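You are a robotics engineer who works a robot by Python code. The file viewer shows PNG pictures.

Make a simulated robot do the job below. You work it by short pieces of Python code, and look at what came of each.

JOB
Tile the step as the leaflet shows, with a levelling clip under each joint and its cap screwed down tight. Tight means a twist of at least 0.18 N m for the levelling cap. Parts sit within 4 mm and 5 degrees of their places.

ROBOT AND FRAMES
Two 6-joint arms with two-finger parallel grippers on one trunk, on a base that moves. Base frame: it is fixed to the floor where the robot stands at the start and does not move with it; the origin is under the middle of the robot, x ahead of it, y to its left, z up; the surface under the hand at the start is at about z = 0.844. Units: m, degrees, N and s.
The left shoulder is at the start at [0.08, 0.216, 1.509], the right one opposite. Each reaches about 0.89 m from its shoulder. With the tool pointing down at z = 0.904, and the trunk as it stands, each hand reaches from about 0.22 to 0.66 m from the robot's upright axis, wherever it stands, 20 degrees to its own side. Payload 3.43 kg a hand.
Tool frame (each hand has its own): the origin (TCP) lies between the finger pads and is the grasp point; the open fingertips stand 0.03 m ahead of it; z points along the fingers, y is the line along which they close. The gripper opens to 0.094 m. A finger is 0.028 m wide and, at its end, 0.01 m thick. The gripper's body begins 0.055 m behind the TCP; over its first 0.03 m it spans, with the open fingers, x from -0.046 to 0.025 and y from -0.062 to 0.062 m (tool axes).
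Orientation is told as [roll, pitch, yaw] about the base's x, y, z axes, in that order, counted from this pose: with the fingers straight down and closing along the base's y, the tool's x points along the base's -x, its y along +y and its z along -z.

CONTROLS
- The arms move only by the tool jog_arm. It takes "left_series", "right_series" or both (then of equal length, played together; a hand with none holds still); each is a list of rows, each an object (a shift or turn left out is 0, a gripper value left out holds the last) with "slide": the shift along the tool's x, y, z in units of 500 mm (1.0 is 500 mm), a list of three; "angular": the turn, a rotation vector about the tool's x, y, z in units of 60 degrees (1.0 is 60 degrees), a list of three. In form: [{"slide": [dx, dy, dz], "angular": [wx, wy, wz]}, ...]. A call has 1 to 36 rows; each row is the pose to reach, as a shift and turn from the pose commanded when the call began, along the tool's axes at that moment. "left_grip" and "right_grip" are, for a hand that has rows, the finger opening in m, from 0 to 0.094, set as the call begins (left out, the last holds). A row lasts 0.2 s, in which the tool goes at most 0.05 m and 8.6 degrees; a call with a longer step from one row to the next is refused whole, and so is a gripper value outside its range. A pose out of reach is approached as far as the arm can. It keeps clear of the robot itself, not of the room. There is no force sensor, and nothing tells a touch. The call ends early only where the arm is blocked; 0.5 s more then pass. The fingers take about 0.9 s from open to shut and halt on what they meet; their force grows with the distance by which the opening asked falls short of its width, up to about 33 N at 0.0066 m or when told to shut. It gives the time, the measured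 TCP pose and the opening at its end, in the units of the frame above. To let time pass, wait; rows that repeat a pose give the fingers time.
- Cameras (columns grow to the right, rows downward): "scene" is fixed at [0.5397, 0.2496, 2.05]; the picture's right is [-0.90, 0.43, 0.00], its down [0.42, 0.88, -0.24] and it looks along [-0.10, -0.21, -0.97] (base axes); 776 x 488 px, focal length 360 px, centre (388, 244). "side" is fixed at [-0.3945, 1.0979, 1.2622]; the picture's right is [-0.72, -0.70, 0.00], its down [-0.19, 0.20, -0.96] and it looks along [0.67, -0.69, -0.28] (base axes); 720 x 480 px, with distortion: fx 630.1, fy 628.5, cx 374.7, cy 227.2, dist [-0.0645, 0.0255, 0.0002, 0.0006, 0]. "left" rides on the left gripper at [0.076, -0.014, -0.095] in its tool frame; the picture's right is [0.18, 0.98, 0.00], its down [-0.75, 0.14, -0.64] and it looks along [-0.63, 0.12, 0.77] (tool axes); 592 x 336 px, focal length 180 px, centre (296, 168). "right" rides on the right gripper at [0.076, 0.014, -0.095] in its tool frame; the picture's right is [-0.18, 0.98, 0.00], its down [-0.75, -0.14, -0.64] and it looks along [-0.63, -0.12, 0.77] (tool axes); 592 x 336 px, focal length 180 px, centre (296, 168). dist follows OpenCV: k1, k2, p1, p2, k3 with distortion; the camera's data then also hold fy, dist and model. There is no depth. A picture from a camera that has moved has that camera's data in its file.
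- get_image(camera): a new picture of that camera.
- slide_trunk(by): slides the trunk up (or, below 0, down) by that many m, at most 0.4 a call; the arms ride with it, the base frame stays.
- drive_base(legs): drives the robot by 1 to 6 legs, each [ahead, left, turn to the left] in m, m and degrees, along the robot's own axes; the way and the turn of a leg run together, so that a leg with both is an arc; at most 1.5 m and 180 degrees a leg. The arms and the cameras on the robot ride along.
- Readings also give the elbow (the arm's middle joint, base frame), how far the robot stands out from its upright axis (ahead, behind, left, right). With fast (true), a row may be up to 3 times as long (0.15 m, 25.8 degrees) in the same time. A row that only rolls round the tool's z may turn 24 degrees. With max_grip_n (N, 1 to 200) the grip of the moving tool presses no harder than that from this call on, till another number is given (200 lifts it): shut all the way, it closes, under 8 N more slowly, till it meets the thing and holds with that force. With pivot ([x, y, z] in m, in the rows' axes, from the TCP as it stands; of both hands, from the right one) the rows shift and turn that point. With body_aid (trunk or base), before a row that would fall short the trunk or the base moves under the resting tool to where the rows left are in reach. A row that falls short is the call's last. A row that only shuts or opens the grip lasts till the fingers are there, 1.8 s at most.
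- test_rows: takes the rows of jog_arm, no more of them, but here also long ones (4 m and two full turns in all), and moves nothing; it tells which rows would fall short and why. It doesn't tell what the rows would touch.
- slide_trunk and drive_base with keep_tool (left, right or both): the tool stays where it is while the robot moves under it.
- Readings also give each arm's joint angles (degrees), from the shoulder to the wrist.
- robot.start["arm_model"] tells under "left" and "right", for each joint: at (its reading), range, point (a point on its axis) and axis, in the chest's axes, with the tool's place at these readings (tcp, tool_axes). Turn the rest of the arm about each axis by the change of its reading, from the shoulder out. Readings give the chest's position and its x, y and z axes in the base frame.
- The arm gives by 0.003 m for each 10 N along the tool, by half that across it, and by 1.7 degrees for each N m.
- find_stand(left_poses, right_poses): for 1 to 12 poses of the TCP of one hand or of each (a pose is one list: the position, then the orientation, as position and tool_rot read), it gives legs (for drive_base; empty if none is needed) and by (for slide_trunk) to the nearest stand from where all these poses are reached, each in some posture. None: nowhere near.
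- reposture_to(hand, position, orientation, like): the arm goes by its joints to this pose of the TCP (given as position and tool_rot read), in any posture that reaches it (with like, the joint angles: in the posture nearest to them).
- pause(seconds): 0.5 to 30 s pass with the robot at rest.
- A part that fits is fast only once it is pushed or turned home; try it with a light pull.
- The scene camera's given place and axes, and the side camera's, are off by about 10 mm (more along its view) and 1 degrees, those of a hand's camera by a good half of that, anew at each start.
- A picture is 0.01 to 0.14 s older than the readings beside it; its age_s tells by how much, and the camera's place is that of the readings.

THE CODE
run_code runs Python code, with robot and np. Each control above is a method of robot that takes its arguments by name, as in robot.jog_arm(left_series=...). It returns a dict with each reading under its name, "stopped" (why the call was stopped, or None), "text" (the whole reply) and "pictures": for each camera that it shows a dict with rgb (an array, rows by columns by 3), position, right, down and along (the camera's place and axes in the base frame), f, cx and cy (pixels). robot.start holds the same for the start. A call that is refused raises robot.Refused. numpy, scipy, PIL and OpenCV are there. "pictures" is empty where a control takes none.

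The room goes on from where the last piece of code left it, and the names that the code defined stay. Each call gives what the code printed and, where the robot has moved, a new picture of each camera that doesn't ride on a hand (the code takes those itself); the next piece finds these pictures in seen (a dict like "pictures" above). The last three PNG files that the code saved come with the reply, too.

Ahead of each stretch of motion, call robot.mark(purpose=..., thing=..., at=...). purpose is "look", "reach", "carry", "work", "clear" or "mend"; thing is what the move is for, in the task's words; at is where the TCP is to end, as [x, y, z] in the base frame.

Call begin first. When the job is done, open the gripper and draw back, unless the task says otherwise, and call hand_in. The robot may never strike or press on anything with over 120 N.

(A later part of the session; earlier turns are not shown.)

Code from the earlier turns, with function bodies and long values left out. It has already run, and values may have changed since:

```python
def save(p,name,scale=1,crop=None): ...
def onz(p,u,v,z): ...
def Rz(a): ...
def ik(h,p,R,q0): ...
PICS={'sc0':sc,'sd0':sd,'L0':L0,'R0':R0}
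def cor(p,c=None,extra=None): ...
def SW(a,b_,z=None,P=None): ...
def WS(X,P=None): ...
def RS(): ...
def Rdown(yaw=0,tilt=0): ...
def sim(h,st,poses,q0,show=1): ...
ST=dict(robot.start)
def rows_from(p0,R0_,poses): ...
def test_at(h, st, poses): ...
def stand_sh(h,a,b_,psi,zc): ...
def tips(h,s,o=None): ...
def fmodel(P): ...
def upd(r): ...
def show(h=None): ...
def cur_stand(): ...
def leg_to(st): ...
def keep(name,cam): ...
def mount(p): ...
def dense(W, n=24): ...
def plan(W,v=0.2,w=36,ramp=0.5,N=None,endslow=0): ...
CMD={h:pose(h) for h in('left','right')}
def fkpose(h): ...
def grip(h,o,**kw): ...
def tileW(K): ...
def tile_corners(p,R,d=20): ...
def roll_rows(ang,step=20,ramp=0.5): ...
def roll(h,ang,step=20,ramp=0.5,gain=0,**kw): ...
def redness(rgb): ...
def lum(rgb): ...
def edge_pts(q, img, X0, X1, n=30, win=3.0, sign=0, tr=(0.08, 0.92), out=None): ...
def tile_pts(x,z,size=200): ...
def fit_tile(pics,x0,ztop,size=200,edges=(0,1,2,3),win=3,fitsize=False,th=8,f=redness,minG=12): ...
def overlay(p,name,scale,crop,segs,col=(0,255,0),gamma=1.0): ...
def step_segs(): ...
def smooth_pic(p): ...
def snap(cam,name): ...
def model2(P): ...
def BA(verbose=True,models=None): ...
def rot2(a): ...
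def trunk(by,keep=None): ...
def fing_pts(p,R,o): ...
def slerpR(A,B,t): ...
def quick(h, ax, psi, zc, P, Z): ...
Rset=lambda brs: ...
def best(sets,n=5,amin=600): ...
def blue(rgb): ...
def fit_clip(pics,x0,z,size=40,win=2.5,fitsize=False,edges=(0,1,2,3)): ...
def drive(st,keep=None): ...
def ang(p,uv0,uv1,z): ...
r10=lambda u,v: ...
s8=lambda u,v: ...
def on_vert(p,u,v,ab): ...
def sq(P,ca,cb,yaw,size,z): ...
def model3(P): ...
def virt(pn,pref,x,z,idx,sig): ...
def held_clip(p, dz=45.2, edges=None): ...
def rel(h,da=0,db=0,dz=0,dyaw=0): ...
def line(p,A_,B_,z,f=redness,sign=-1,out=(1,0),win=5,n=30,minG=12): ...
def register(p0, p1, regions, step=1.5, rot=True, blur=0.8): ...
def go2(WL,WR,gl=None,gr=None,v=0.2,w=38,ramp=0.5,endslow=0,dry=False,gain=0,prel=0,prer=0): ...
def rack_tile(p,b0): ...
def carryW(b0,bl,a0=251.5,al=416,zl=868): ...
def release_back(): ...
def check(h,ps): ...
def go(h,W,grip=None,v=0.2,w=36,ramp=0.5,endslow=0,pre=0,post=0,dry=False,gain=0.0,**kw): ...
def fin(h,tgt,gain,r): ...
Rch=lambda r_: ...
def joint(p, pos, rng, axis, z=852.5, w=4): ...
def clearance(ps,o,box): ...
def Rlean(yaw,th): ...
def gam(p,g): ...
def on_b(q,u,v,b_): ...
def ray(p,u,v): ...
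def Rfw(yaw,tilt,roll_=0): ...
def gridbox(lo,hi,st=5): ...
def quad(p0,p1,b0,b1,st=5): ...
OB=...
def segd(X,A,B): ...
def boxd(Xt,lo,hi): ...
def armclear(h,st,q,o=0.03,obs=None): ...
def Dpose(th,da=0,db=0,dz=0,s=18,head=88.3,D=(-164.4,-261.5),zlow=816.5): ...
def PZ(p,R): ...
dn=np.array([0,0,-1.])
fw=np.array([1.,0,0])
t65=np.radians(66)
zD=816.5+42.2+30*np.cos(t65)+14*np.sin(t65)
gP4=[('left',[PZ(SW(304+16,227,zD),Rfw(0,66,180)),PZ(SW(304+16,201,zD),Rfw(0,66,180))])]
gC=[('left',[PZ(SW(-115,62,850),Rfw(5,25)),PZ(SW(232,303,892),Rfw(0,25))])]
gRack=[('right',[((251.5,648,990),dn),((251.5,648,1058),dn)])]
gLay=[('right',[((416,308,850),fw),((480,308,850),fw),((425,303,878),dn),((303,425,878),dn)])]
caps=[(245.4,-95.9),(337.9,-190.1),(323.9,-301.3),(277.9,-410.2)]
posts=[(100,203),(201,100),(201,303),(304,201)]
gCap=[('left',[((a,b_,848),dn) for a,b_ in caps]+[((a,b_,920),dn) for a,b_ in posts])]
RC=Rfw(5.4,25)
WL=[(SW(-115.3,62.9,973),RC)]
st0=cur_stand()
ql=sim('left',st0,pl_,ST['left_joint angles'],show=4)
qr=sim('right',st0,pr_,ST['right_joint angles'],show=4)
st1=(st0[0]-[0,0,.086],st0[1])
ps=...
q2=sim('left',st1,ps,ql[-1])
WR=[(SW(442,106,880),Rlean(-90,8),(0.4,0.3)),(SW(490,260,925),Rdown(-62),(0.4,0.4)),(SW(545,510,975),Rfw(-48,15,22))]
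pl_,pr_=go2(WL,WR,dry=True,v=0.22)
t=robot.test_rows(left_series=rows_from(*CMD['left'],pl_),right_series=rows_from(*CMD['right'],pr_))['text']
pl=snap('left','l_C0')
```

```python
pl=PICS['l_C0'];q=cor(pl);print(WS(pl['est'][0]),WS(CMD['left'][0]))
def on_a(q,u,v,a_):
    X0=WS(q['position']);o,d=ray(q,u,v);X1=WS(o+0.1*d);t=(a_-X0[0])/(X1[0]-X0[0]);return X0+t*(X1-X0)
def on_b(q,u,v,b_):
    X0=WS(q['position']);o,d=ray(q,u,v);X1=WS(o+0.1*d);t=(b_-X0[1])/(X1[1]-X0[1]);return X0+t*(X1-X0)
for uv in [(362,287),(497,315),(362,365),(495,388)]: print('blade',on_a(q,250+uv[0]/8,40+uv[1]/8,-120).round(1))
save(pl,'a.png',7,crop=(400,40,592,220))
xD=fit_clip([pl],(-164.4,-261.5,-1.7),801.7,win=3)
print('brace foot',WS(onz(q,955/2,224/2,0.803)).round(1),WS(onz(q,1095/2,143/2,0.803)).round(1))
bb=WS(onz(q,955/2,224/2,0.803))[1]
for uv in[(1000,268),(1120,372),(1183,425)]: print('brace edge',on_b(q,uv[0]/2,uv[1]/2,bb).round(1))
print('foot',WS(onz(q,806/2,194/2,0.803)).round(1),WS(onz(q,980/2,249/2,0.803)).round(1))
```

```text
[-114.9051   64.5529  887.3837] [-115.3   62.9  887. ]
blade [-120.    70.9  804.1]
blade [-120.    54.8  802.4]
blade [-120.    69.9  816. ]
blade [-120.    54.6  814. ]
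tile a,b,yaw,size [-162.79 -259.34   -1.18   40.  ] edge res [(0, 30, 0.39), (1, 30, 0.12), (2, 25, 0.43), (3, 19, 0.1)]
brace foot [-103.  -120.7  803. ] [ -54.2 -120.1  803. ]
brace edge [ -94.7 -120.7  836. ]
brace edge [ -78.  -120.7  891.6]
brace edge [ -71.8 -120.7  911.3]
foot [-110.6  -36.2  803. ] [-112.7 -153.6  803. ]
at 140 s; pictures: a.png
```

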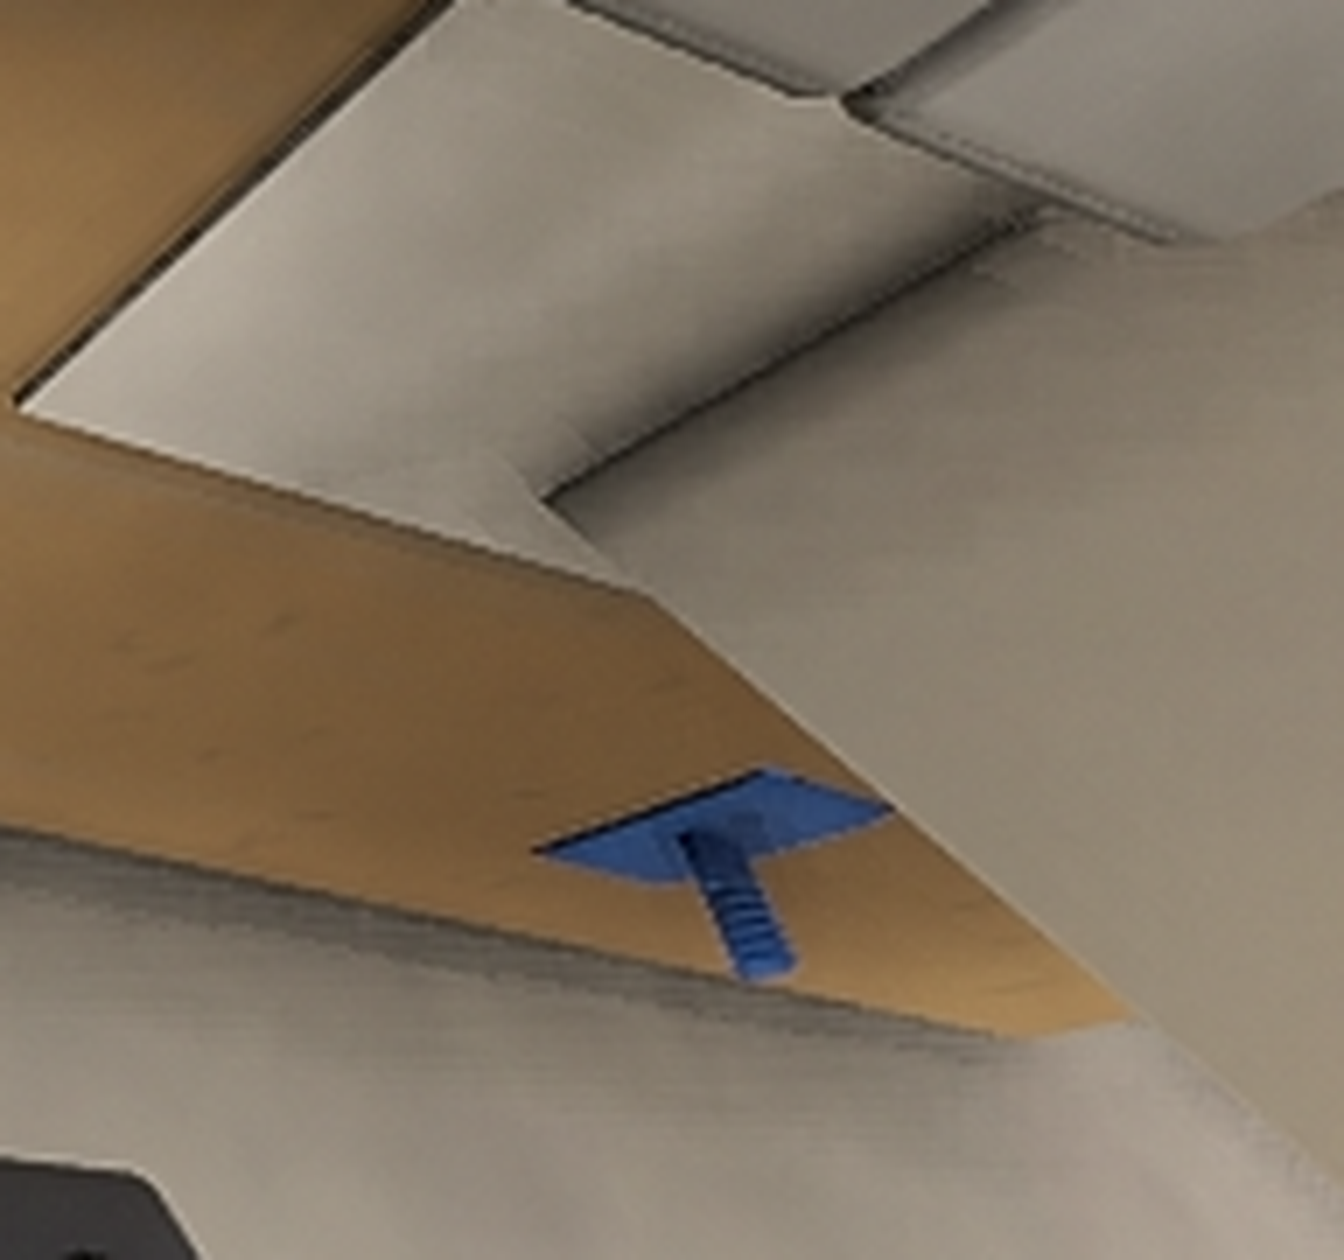

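```python
RC=Rfw(4.8,25)
robot.mark(purpose='reach',thing='levelling clip',at=SW(-116.7,62.3,850).tolist())
r=go('left',[(SW(-116.7,62.0,849.8),RC)],v=0.1,endslow=0.3)
pl=snap('left','l_C1');save(pl,'a.png',8,crop=(250,70,370,170));print(WS(pl['est'][0]))
x=fit_clip([pl],(-121.5,62.5,4.8),801.7,win=3,edges=(1,2,3))
```

```text
left at [-115.9   62.8  849.7] off(a,b,z) [ 0.8  0.8 -0.1] rot off [ 0.09  0.01 -0.06] open 0.03 q [15.2, 44.8, 0.0, 38.2, -10.6, -59.9, 25.7] t 141.6
[-116.0236   62.6384  849.6984]
tile a,b,yaw,size [-121.9    60.81    4.9    40.  ] edge res [(1, 26, 0.14), (2, 30, 0.01), (3, 27, 0.02)]
at 142 s; pictures: scene, side, a.png
```

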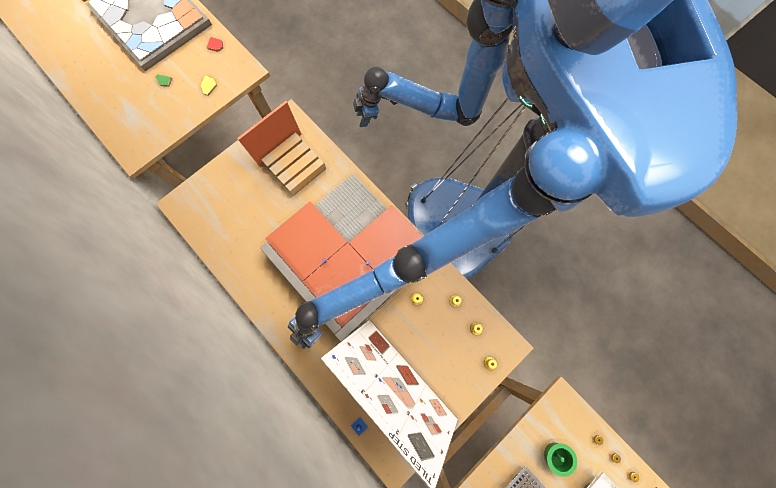

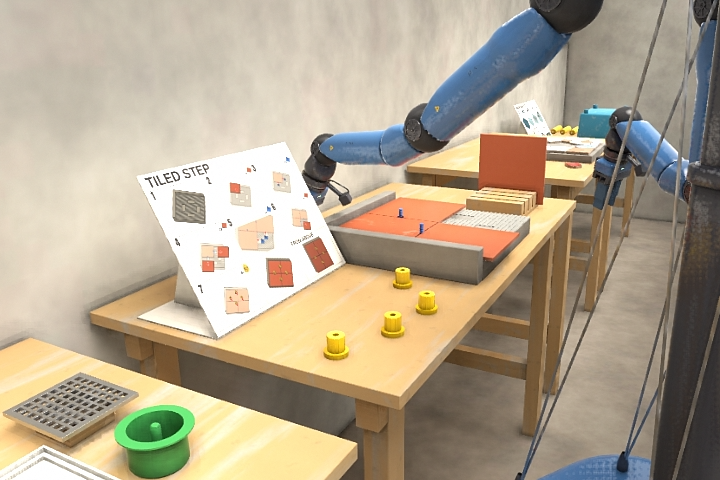

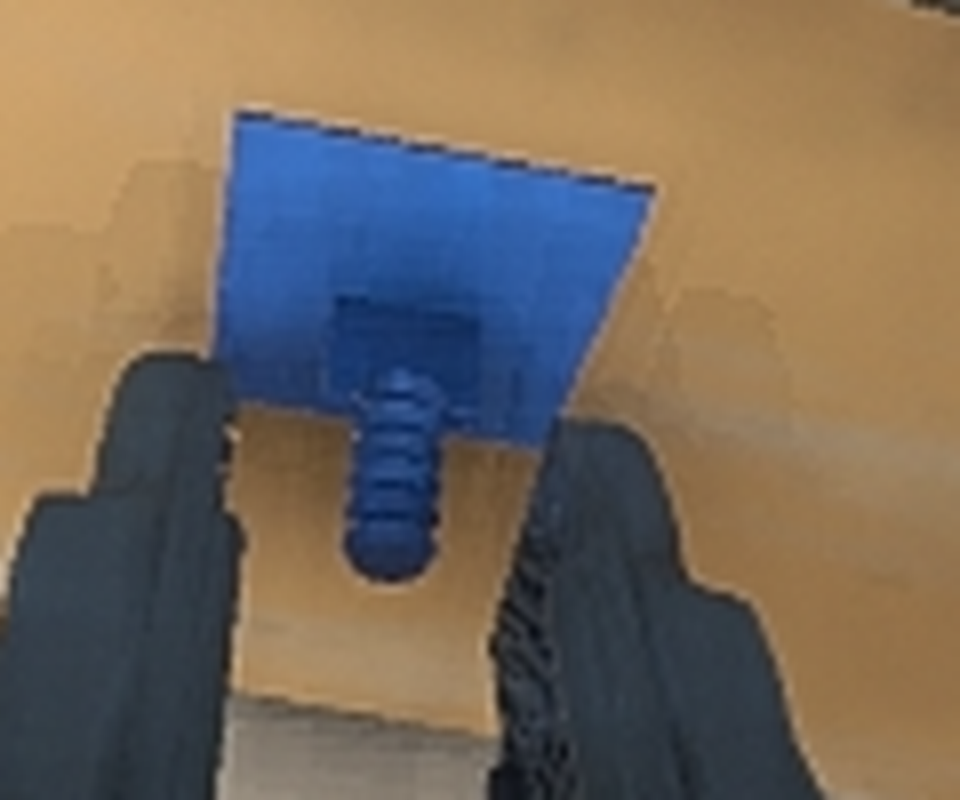

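```python
r=grip('left',0.0)
pl=snap('left','l_C2');print(WS(pl['est'][0]));xg=fit_clip([pl],(-121.9,62,4.8),801.7,win=3,edges=(1,2,3));tg=WS(pl['est'][0])
assert 0.005<ST['left_opening']<0.011
RP=Rfw(0,25)
robot.mark(purpose='carry',thing='levelling clip',at=SW(206,303.4,891).tolist())
W=[(SW(-112,63,945),RC,(0.45,0.2)),(SW(231.5,303.4,945),RP,(0.2,0.55)),(SW(231.5,303.4,900),RP)]
ps=go('left',W,dry=True,v=0.22,endslow=0.4);print([WS(p).round().astype(int).tolist() for p,R in ps])
```

```text
left at [-116.2   62.9  850. ] off(a,b,z) [0.5 0.9 0.2] rot off [ 0.09  0.01 -0.06] open 0.0077 q [15.1, 45.0, 0.0, 37.7, -10.7, -59.8, 25.7] t 143.1
[-116.4259   62.7788  849.9357]
tile a,b,yaw,size [-122.32   62.46    5.05   40.  ] edge res [(1, 30, 0.01), (2, 30, 0.0), (3, 29, -0.0)]
16 rows every row is in reach
[[-116, 62, 855], [-115, 62, 882], [-108, 66, 922], [-79, 86, 941], [-44, 110, 945], [-10, 134, 945], [24, 158, 945], [59, 182, 945], [93, 206, 945], [127, 230, 945], [162, 254, 945], [196, 278, 943], [224, 298, 934], [232, 303, 912], [232, 303, 902], [232, 303, 900]]
at 143 s; pictures: scene, side
```

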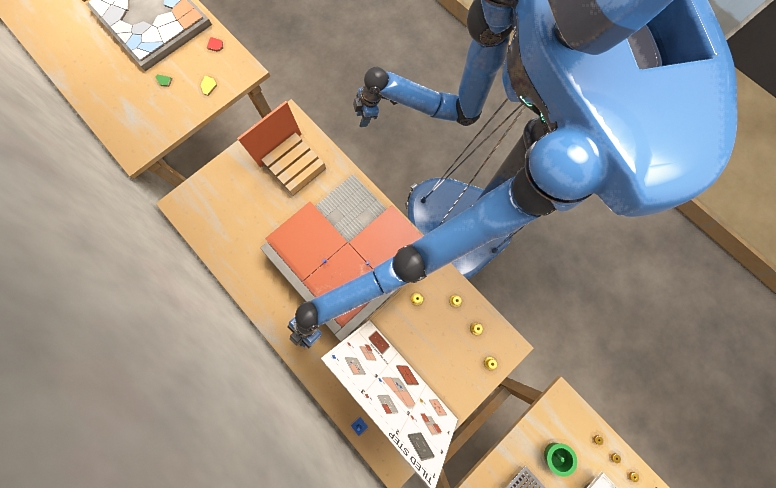

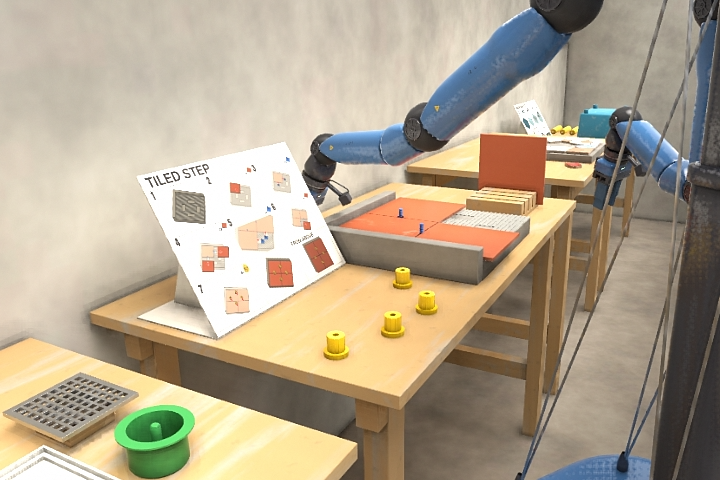

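```python
RP=Rfw(-0.2,25)
W=[(SW(-112,63,945),RC,(0.45,0.2)),(SW(232.5,303.4,945),RP,(0.2,0.55)),(SW(232.5,303.4,900),RP)]
r=go('left',W,v=0.22,endslow=0.4)
pl=snap('left','l_C3');t=WS(pl['est'][0]);print(t)
x=fit_clip([pl],(t[0]-5.9,t[1],0),t[2]-48.2,win=3,edges=(1,2,3));print('rel',x[:2]-t[:2])
line(pl,(200,225),(200,275),844.5,out=(1,0),win=4);line(pl,(200,335),(200,375),844.5,out=(1,0),win=4)
overlay(pl,'a.png',6,(220,10,400,170),step_segs());save(pl,'b.png',2)
```

```text
left at [234.  304.1 901.2] off(a,b,z) [1.5 0.7 1.2] rot off [-0.  -0.3  0.1] open 0.0077 q [-29.9, 18.7, 0.0, 91.6, -22.4, -97.4, 56.9] t 146.6
[234.7264 304.2723 901.497 ]
tile a,b,yaw,size [228.76 304.5    0.    40.  ] edge res [(1, 30, -0.07), (2, 30, 0.02), (3, 27, -0.02)]
rel [-5.9654  0.2296]
 line a =197.92 at 233 slope -0.15 deg n=8 sd 0.17
 line a =197.72 at 365 slope -0.47 deg n=16 sd 0.19
at 147 s; pictures: scene, side, a.png, b.png
```

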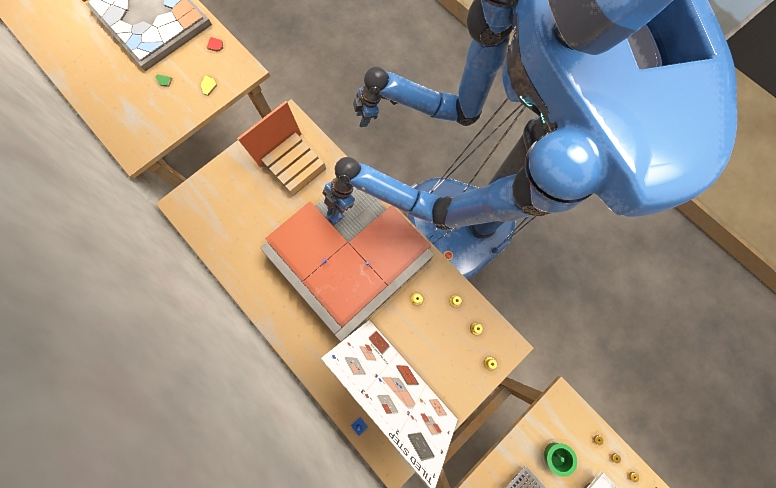

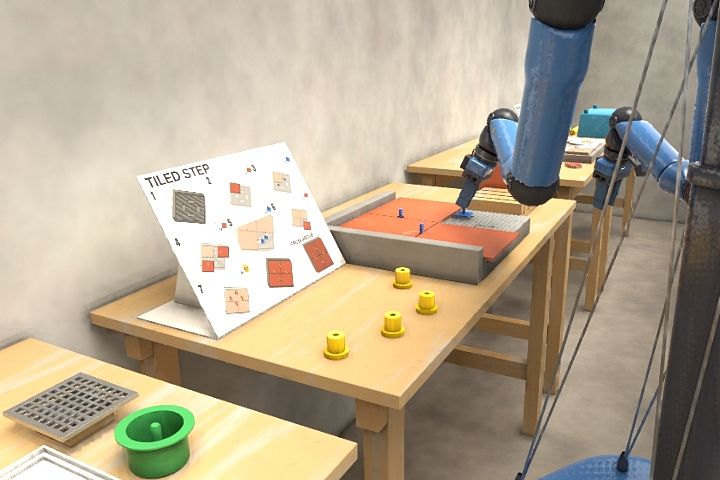

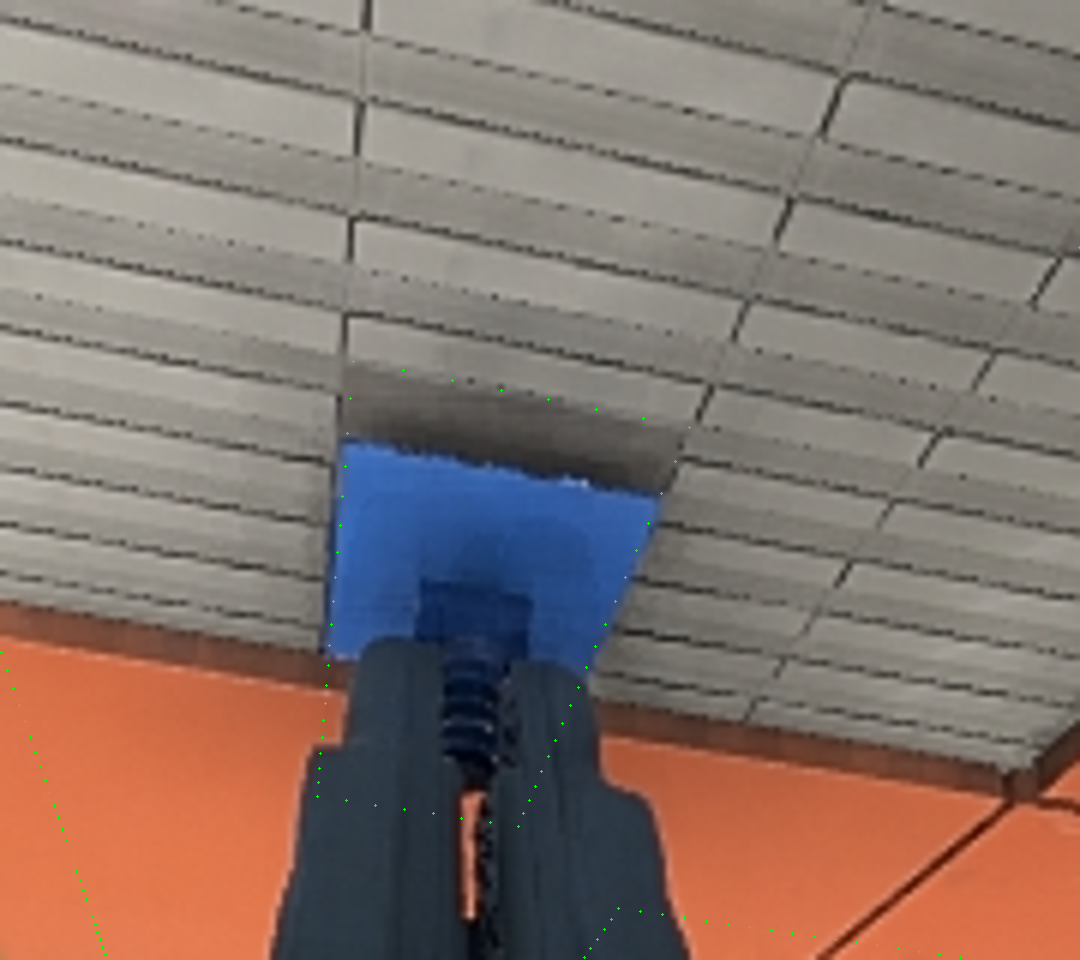

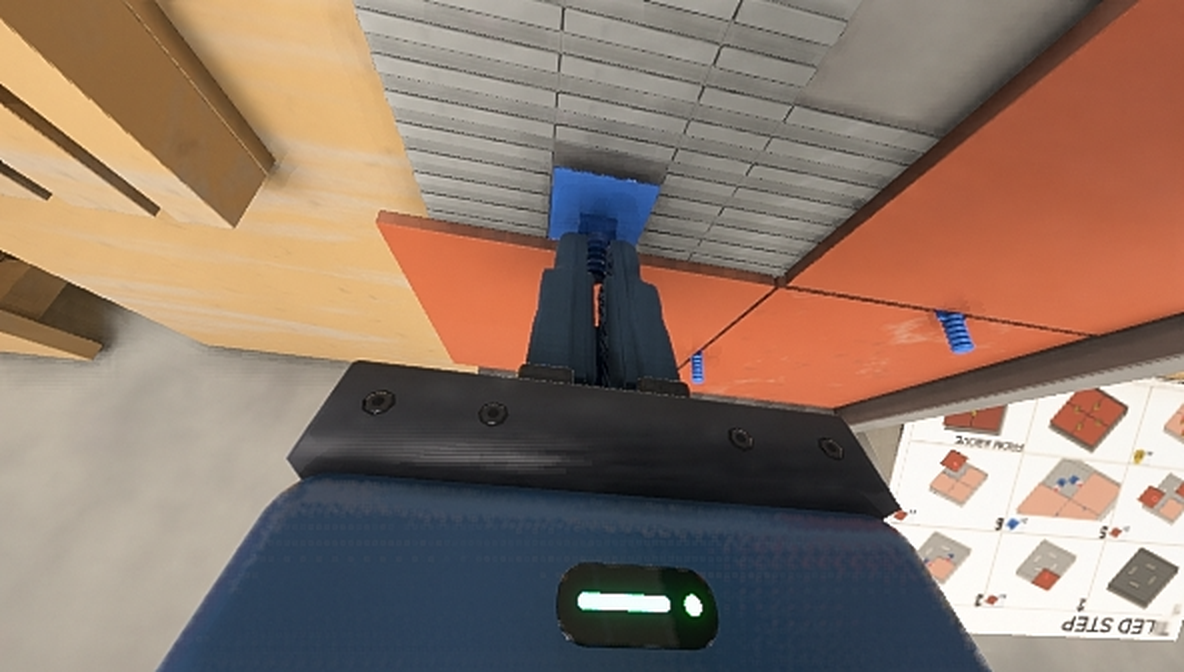

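```python
pl=PICS['l_C3']
e=line(pl,(200,225),(200,275),852.5,f=Rch,sign=1,out=(1,0),win=4) if False else None
line(pl,(200,225),(200,275),852.5,f=Rch,out=(1,0),win=3);line(pl,(200,335),(200,375),852.5,f=Rch,out=(1,0),win=3)
r=go('left',[(SW(230.5,302.8,890.6),RP)],v=0.05,endslow=0.2)
pl=snap('left','l_C4');t=WS(pl['est'][0]);print(t)
x=fit_clip([pl],(t[0]-5.9,t[1],0),t[2]-48.2,win=3,edges=(1,2,3));print('rel',x[:2]-t[:2])
line(pl,(200,235),(200,275),852.5,f=Rch,out=(1,0),win=3);line(pl,(200,335),(200,375),852.5,f=Rch,out=(1,0),win=3)
d,w=register(PICS['l_C3'],pl,[(235,290,245,275,844.5),(215,290,330,378,844.5),(260,290,280,330,844.5)])
save(pl,'a.png',8,crop=(240,50,370,160))
```

```text
line a =199.57 at 250 slope -0.37 deg n=30 sd 0.15
 line a =199.37 at 355 slope -0.04 deg n=30 sd 0.13
left at [233.9 302.5 893.3] off(a,b,z) [ 3.4 -0.3  2.7] rot off [-0.  -0.3  0.1] open 0.0077 q [-29.7, 18.5, 0.0, 90.1, -22.3, -95.7, 57.3] t 147.6
[233.1789 302.6966 893.2869]
tile a,b,yaw,size [226.95 302.8    0.19  40.  ] edge res [(1, 30, -0.04), (2, 30, 0.01), (3, 27, -0.03)]
rel [-6.2306  0.1046]
 line a =198.92 at 255 slope -0.10 deg n=30 sd 0.19
 line a =198.75 at 355 slope -0.08 deg n=30 sd 0.14
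 motion a,b,z [-2.28 -0.09 -9.04] rot [-0.068  0.089 -0.059] n 2666 rms 3.6
at 148 s; pictures: scene, side, a.png
```

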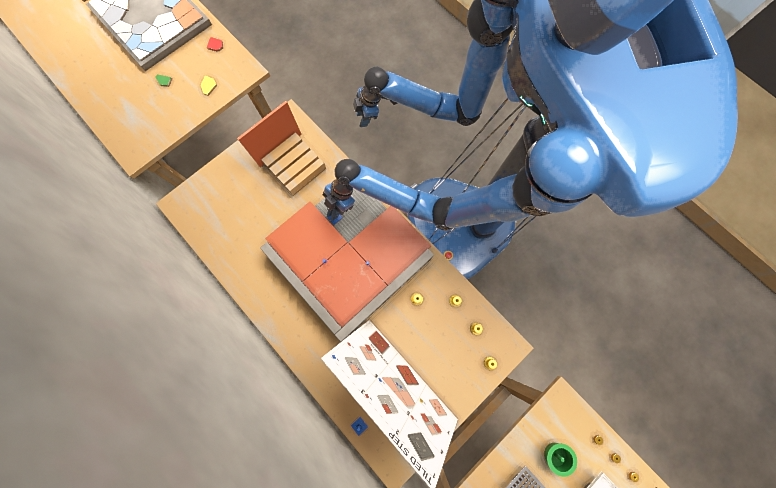

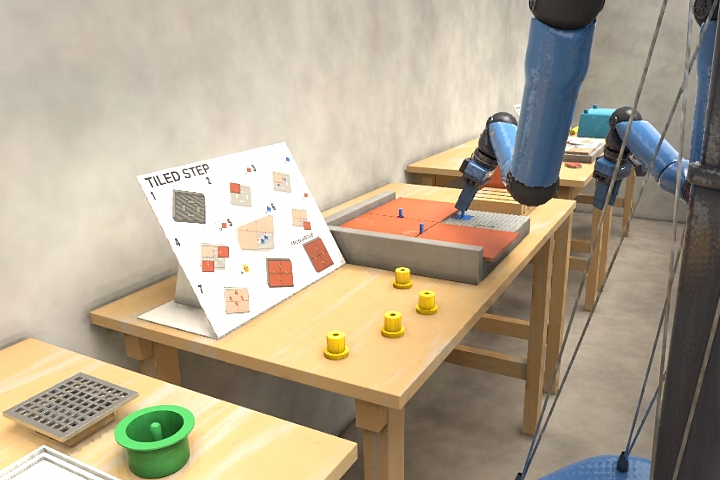

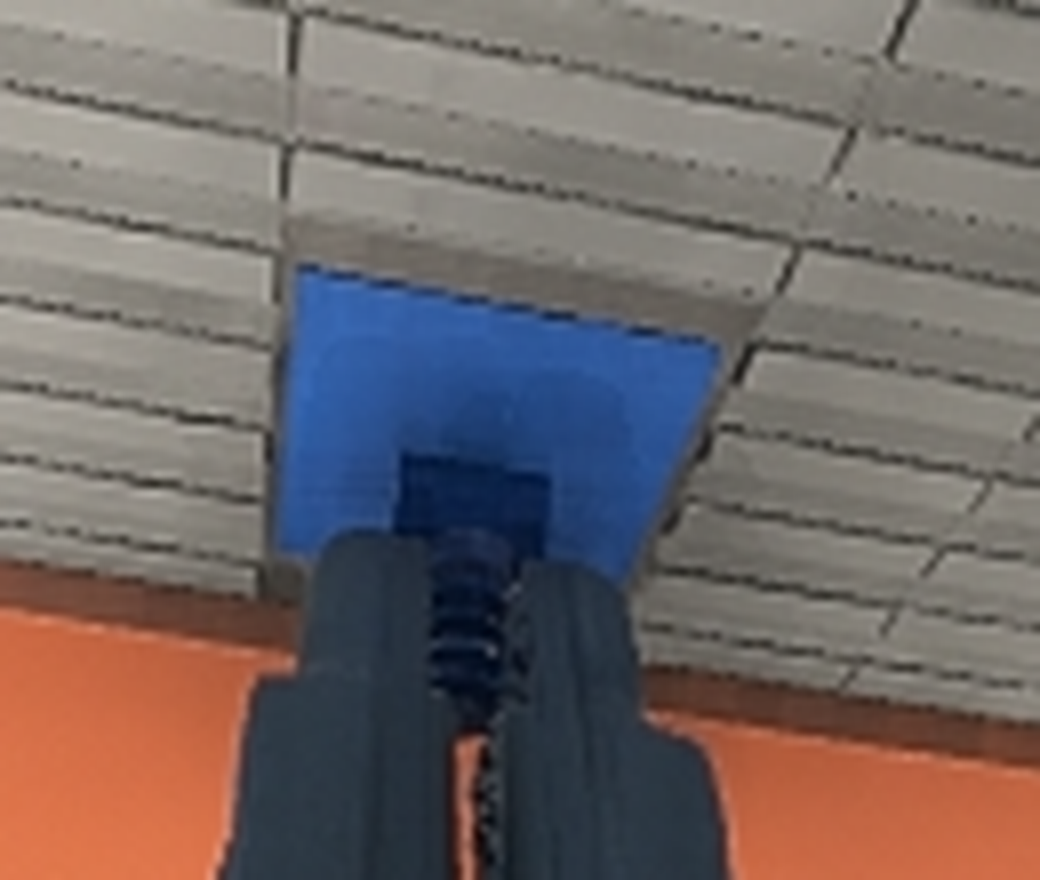

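```python
r=go('left',[(SW(204.0,303.0,890.6),RP)],v=0.05,endslow=0.3)
pl=snap('left','l_C5');t=WS(pl['est'][0]);print(t)
x=fit_clip([pl],(t[0]-5.9,t[1],0),t[2]-48.2,win=3,edges=(1,2,3));print('rel',x[:2]-t[:2])
line(pl,(200,235),(200,275),852.5,f=Rch,out=(1,0),win=3);line(pl,(200,335),(200,375),852.5,f=Rch,out=(1,0),win=3)
d,w=register(PICS['l_C4'],pl,[(215,270,245,275,844.5),(215,270,330,378,844.5)])
save(pl,'a.png',8,crop=(240,50,370,160))
```

```text
left at [207.9 304.  891.5] off(a,b,z) [3.9 1.  0.9] rot off [-0.  -0.2  0. ] open 0.0077 q [-26.9, 20.6, 0.0, 86.9, -21.5, -93.8, 55.2] t 148.9
[208.0025 304.0683 891.206 ]
tile a,b,yaw,size [201.86 304.06  -0.03  40.  ] edge res [(1, 16, -0.08), (2, 30, -0.0), (3, 15, -0.17)]
rel [-6.1451 -0.0128]
 line a =201.81 at 256 slope -0.02 deg n=30 sd 0.11
 line a =201.79 at 355 slope 0.13 deg n=30 sd 0.10
 motion a,b,z [-25.79   2.02   0.57] rot [0.667 0.967 0.502] n 1399 rms 4.6
at 149 s; pictures: scene, side, a.png
```

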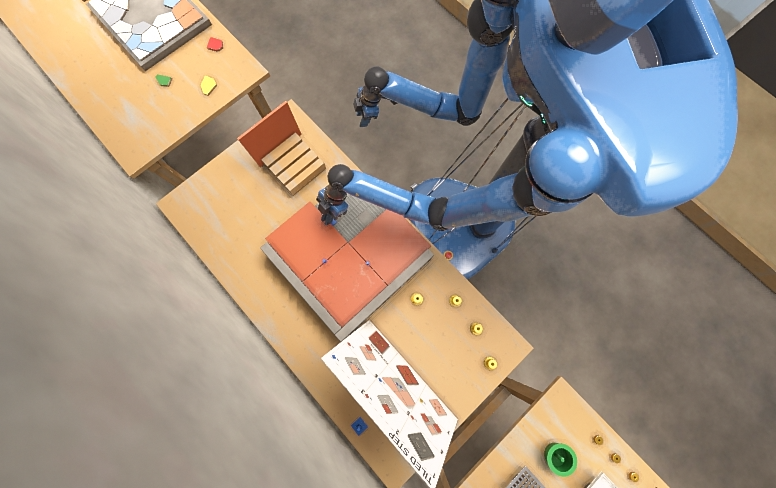

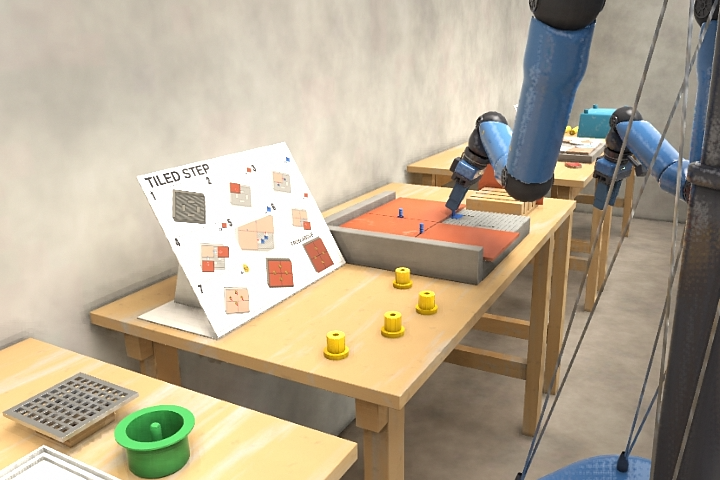

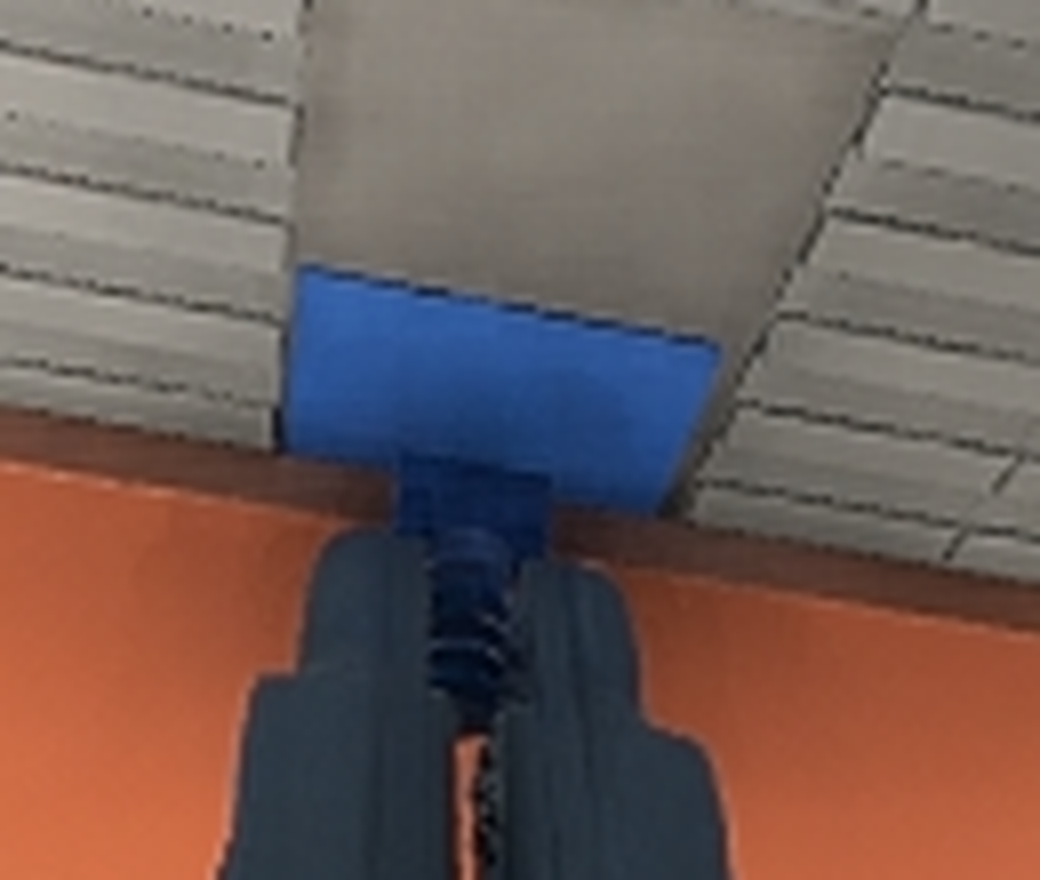

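```python
OB['brace']=quad((-105,801),(-42,1012),-375,-118)
OB['foot']=quad((-116,803),(-20,803),-454,-36,6)
OB['posts']=np.r_[OB['posts'],gridbox((197,299,845),(205,307,877),4)]
OBW={k:np.array([SW(*x) for x in v]) for k,v in OB.items()}
DD=(-163.5,-260.5)
res=[]
for head in (88.5,84,80):
 for th in (62,66,70):
  for sb in (200,225,250,275):
    p,R=Dpose(th,head=head,D=DD,s=18,zlow=817);w=WS(p-R[:,2]*.205);sa=365;r=np.hypot(w[0]-sa,w[1]-sb);zc=w[2]+np.sqrt(668**2-r*r)
    st=stand_sh('left',sa,sb,-60,zc);qq,e=ik('left',st[1].T@(p-st[0]),st[1].T@R,[85,45,0,37,-66,-60,-95])
    c=armclear('left',st,qq);res.append((min(v[0] for k,v in c.items() if k not in('table','foot')),head,th,sb,round(zc),{k:v for k,v in c.items() if v[0]<30}))
for x in sorted(res,key=lambda x:-x[0])[:14]: print(x)
```

```text
(14, 88.5, 62, 250, 1212, {'leaflet': (14, 'fore'), 'brace': (16, 'body'), 'foot': (26, 'body'), 'wall': (14, 'body'), 'table': (16, 'fing')})
(14, 88.5, 62, 275, 1180, {'leaflet': (20, 'fore'), 'brace': (16, 'body'), 'foot': (26, 'body'), 'kerb': (22, 'fore'), 'wall': (14, 'body'), 'table': (16, 'fing')})
(14, 88.5, 66, 225, 1230, {'leaflet': (15, 'fore'), 'brace': (14, 'body'), 'foot': (19, 'body'), 'kerb': (28, 'fore'), 'wall': (14, 'body'), 'table': (16, 'fing')})
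(14, 88.5, 66, 250, 1205, {'leaflet': (22, 'fore'), 'brace': (14, 'body'), 'foot': (19, 'body'), 'kerb': (20, 'fore'), 'wall': (14, 'body'), 'table': (16, 'fing')})
(12, 88.5, 70, 200, 1242, {'leaflet': (15, 'fore'), 'brace': (12, 'body'), 'foot': (13, 'body'), 'kerb': (20, 'fore'), 'wall': (14, 'body'), 'table': (15, 'body')})
(12, 88.5, 70, 225, 1221, {'leaflet': (22, 'fore'), 'brace': (12, 'body'), 'foot': (13, 'body'), 'kerb': (15, 'fore'), 'wall': (14, 'body'), 'table': (15, 'body')})
(10, 88.5, 66, 275, 1175, {'leaflet': (28, 'fore'), 'brace': (14, 'body'), 'foot': (19, 'body'), 'kerb': (10, 'fore'), 'wall': (14, 'body'), 'table': (16, 'fing')})
(10, 84, 62, 275, 1210, {'leaflet': (12, 'fore'), 'brace': (10, 'body'), 'foot': (26, 'body'), 'wall': (18, 'body'), 'table': (16, 'fing')})
(9, 88.5, 66, 200, 1252, {'leaflet': (9, 'fore'), 'brace': (14, 'body'), 'foot': (19, 'body'), 'wall': (14, 'body'), 'table': (16, 'fing')})
(8, 84, 66, 225, 1255, {'leaflet': (8, 'fore'), 'brace': (8, 'body'), 'foot': (19, 'body'), 'wall': (19, 'body'), 'table': (16, 'fing')})
(8, 84, 66, 250, 1232, {'leaflet': (13, 'fore'), 'brace': (8, 'body'), 'foot': (19, 'body'), 'kerb': (28, 'fore'), 'wall': (19, 'body'), 'table': (16, 'fing')})
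(8, 84, 66, 275, 1205, {'leaflet': (19, 'fore'), 'brace': (8, 'body'), 'foot': (19, 'body'), 'kerb': (21, 'fore'), 'wall': (19, 'body'), 'table': (16, 'fing')})
(7, 88.5, 62, 225, 1238, {'leaflet': (7, 'fore'), 'brace': (16, 'body'), 'foot': (26, 'body'), 'wall': (14, 'body'), 'table': (16, 'fing')})
(7, 88.5, 70, 250, 1197, {'leaflet': (29, 'fore'), 'brace': (12, 'body'), 'foot': (13, 'body'), 'kerb': (7, 'fore'), 'tiles': (28, 'fore'), 'wall': (14, 'body'), 'table': (15, 'body')})
at 149 s; pictures: none, as the robot has not moved
```

```python
stU=cur_stand();zU=WS(stU[0])[2];print(zU)
RD=Rfw(88.5,66,180)
pG,_=Dpose(66,head=88.5,D=DD,s=18,zlow=817);g=WS(pG);print('grasp',g)
K=(SW(-20,45,945),Rlean(-90,33))
W1=[(SW(206,303,925),RP,(0.45,0.15)),K]
ps=go('left',W1,dry=True,v=0.22,pre=3)
q1=sim('left',stU,ps,ST['left_joint angles'],show=3);print([min(armclear('left',stU,q_).values()) for q_ in q1])
stF=stand_sh('left',365,243,-60,zU);print('axis',WS(stF[0]),leg_to(stF))
lg=leg_to(stF);qq=q1[-1]
for f_ in np.linspace(0,1,6):
    th=np.radians(lg[2]*f_)+1e-9;V=np.array([[np.sin(th),-(1-np.cos(th))],[1-np.cos(th),np.sin(th)]])/th
    st=(stU[0]+stU[1]@np.r_[V@np.array(lg[:2])*f_,0],stU[1]@Rz(lg[2]*f_));print(WS(st[0]).round(),end=' ');qq=sim('left',st,[K],qq)[-1];print('   ',min(armclear('left',st,qq).values()))
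dzT=zU-1214
W3=[(SW(-160,15,975),Rfw(88.5,56,180),(0.4,0.4)),(SW(g[0],g[1]+50,g[2]+22+dzT),RD)]
ps3=plan([K]+W3,0.18,36,0.5,endslow=0.4);q3=sim('left',stF,ps3,qq,show=2);print([min(armclear('left',stF,q_).values()) for q_ in q3])
print(test_at('left',stF,[K]+ps3))
for dz in np.linspace(0,dzT,4):
    st=(stF[0]-[0,0,dz/1000],stF[1]);print(dz.round(),{k:v for k,v in armclear('left',st,q3[-1]).items() if v[0]<45})
ps4=plan([(ps3[-1][0]-[0,0,dzT/1000],RD),(pG,RD)],0.08);q4=sim('left',st,ps4,q3[-1]);print([{k:v[0] for k,v in armclear('left',st,q_).items() if v[0]<30} for q_ in q4])
print(test_at('left',st,[K]+ps4))
```

```text
1342.5
grasp [-163.0696 -244.0618  841.9917]
21 rows every row is in reach
0 [204. 303. 891.] [-26.  21.  87. -21. -94.  55.] err 0.0 elb [0.23 0.14 1.02] wr [0.51 0.   1.08]
3 [204. 303. 896.] [-26.  21.  87. -21. -94.  55.] err 0.0 elb [0.23 0.14 1.02] wr [0.51 0.   1.08]
6 [172. 264. 928.] [ -19.   23.   91.  -16. -104.   33.] err 0.0 elb [0.25 0.16 1.02] wr [0.53 0.06 1.12]
9 [127. 213. 932.] [ -10.   27.   86.  -13. -110.    6.] err 0.0 elb [0.28 0.18 1.04] wr [0.58 0.13 1.13]
12 [ 82. 161. 936.] [  -3.   33.   77.  -15. -114.  -19.] err 0.0 elb [0.31 0.2  1.06] wr [0.62 0.19 1.13]
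15 [ 37. 110. 940.] [   2.   40.   65.  -21. -114.  -43.] err 0.0 elb [0.34 0.23 1.09] wr [0.66 0.24 1.13]
18 [ -8.  58. 944.] [   6.   47.   50.  -29. -109.  -66.] err 0.0 elb [0.37 0.25 1.12] wr [0.68 0.28 1.12]
20 [-20.  45. 945.] [   7.   49.   46.  -31. -107.  -71.] err 0.0 elb [0.37 0.25 1.13] wr [0.69 0.29 1.12]
[(0, 'fing'), (0, 'fing'), (0, 'fing'), (0, 'fing'), (8, 'fing'), (15, 'fing'), (27, 'fing'), (41, 'fing'), (33, 'fing'), (29, 'fing'), (25, 'fing'), (22, 'fing'), (30, 'fing'), (48, 'fing'), (43, 'fing'), (38, 'fing'), (36, 'fing'), (36, 'fing'), (37, 'fing'), (38, 'fing'), (38, 'fing')]
axis [ 591.5151  281.8644 1342.5   ] [0.2714, -0.0802, -27.44]
[ 720.   33. 1342.] 0 [-20.  45. 945.] [   7.   49.   46.  -31. -107.  -71.] err 0.0 elb [0.37 0.25 1.13] wr [0.69 0.29 1.12]
    (38, 'fing')
[ 685.   77. 1343.] 0 [-20.  45. 945.] [  17.   34.   73.  -34. -115.  -81.] err 1.8 elb [0.3  0.28 1.06] wr [0.6  0.37 1.12]
    (37, 'fing')
[ 654.  125. 1343.] 0 [-20.  45. 945.] [  28.   23.   90.  -37. -115.  -90.] err 10.9 elb [0.23 0.3  1.02] wr [0.51 0.44 1.11]
    (32, 'fing')
[ 628.  175. 1343.] 0 [-20.  45. 945.] [  41.   16.  101.  -37. -115.  -99.] err 6.3 elb [0.18 0.3  1.  ] wr [0.41 0.5  1.11]
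    (35, 'fing')
[ 607.  228. 1343.] 0 [-20.  45. 945.] [  56.   12.  107.  -36. -113. -108.] err 0.0 elb [0.14 0.31 1.  ] wr [0.31 0.55 1.12]
    (38, 'fing')
[ 592.  282. 1343.] 0 [-20.  45. 945.] [  73.   10.  109.  -34. -108. -117.] err 0.0 elb [0.11 0.31 0.99] wr [0.2  0.59 1.12]
    (38, 'fing')
0 [-24.  44. 946.] [  72.   11.  109.  -35. -108. -117.] err 0.0 elb [0.11 0.31 0.99] wr [0.2  0.6  1.12]
2 [-79.  32. 958.] [  69.   18.   97.  -43. -102. -114.] err 0.0 elb [0.13 0.35 1.01] wr [0.24 0.63 1.11]
4 [-141.    5.  972.] [  68.   26.   81.  -53.  -93. -110.] err 0.0 elb [0.15 0.4  1.03] wr [0.27 0.69 1.09]
6 [-161.  -62.  981.] [  74.   31.   72.  -57.  -84. -109.] err 0.0 elb [0.14 0.43 1.05] wr [0.23 0.73 1.09]
8 [-162. -132.  987.] [  80.   35.   64.  -59.  -75. -109.] err 0.0 elb [0.12 0.45 1.07] wr [0.17 0.76 1.08]
10 [-163. -184.  992.] [  85.   39.   57.  -61.  -69. -107.] err 0.0 elb [0.1  0.47 1.08] wr [0.13 0.79 1.08]
12 [-163. -194.  992.] [  86.   40.   55.  -62.  -68. -106.] err 0.0 elb [0.1  0.48 1.09] wr [0.12 0.79 1.08]
[(39, 'fing'), (44, 'fing'), (58, 'fing'), (63, 'body'), (36, 'body'), (21, 'body'), (16, 'body'), (15, 'body'), (15, 'body'), (14, 'body'), (14, 'body'), (14, 'body'), (14, 'body')]
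left hand would fall short: row 1, 2, 3, 4, 5, 6, 7, 8, 9, 10, 11, 12, 13, 14 (row 1: joint 5 at its end (1 is at the shoulder); short by 0.516 m and 56.0 degrees; another posture of the arm reaches the last pose; with body_aid the robot looks for a place from which the rows are in reach)
0.0 {'leaflet': (24, 'fore'), 'wall': (14, 'body')}
43.0 {'leaflet': (32, 'fore'), 'wall': (14, 'body')}
86.0 {'leaflet': (43, 'fore'), 'brace': (33, 'body'), 'wall': (14, 'body')}
128.0 {'brace': (20, 'body'), 'foot': (41, 'body'), 'kerb': (12, 'fore'), 'tiles': (25, 'fore'), 'wall': (14, 'body'), 'table': (38, 'fing')}
0 [-163. -196.  863.] [  86.   40.   54.  -62.  -67. -106.] err 0.0 elb [0.1  0.48 0.96] wr [0.12 0.79 0.95]
1 [-163. -205.  859.] [  87.   41.   52.  -62.  -66. -105.] err 0.0 elb [0.1  0.48 0.96] wr [0.12 0.8  0.94]
2 [-163. -219.  853.] [  88.   43.   47.  -63.  -64. -103.] err 0.0 elb [0.09 0.49 0.97] wr [0.1  0.81 0.94]
3 [-163. -233.  847.] [  89.   45.   42.  -64.  -61. -100.] err 0.0 elb [0.09 0.5  0.98] wr [0.09 0.81 0.93]
4 [-163. -242.  843.] [ 90.  47.  38. -65. -59. -98.] err 0.0 elb [0.08 0.51 0.99] wr [0.08 0.82 0.93]
5 [-163. -244.  842.] [ 90.  47.  37. -65. -59. -98.] err 0.0 elb [0.08 0.51 0.99] wr [0.08 0.82 0.93]
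[{'brace': 20, 'kerb': 12, 'tiles': 25, 'wall': 14}, {'brace': 19, 'kerb': 13, 'tiles': 29, 'wall': 14}, {'brace': 17, 'kerb': 15, 'wall': 14, 'table': 27}, {'leaflet': 27, 'brace': 16, 'foot': 24, 'kerb': 19, 'wall': 14, 'table': 21}, {'leaflet': 21, 'brace': 14, 'foot': 20, 'kerb': 22, 'wall': 14, 'table': 17}, {'leaflet': 20, 'brace': 14, 'foot': 19, 'kerb': 23, 'wall': 14, 'table': 16}]
left hand would fall short: row 1, 2, 3, 4, 5, 6, 7 (row 1: joint 5 at its end (1 is at the shoulder); short by 0.604 m and 64.0 degrees; another posture of the arm reaches the last pose; with body_aid the robot looks for a place from which the rows are in reach)
at 149 s; pictures: scene, side
```

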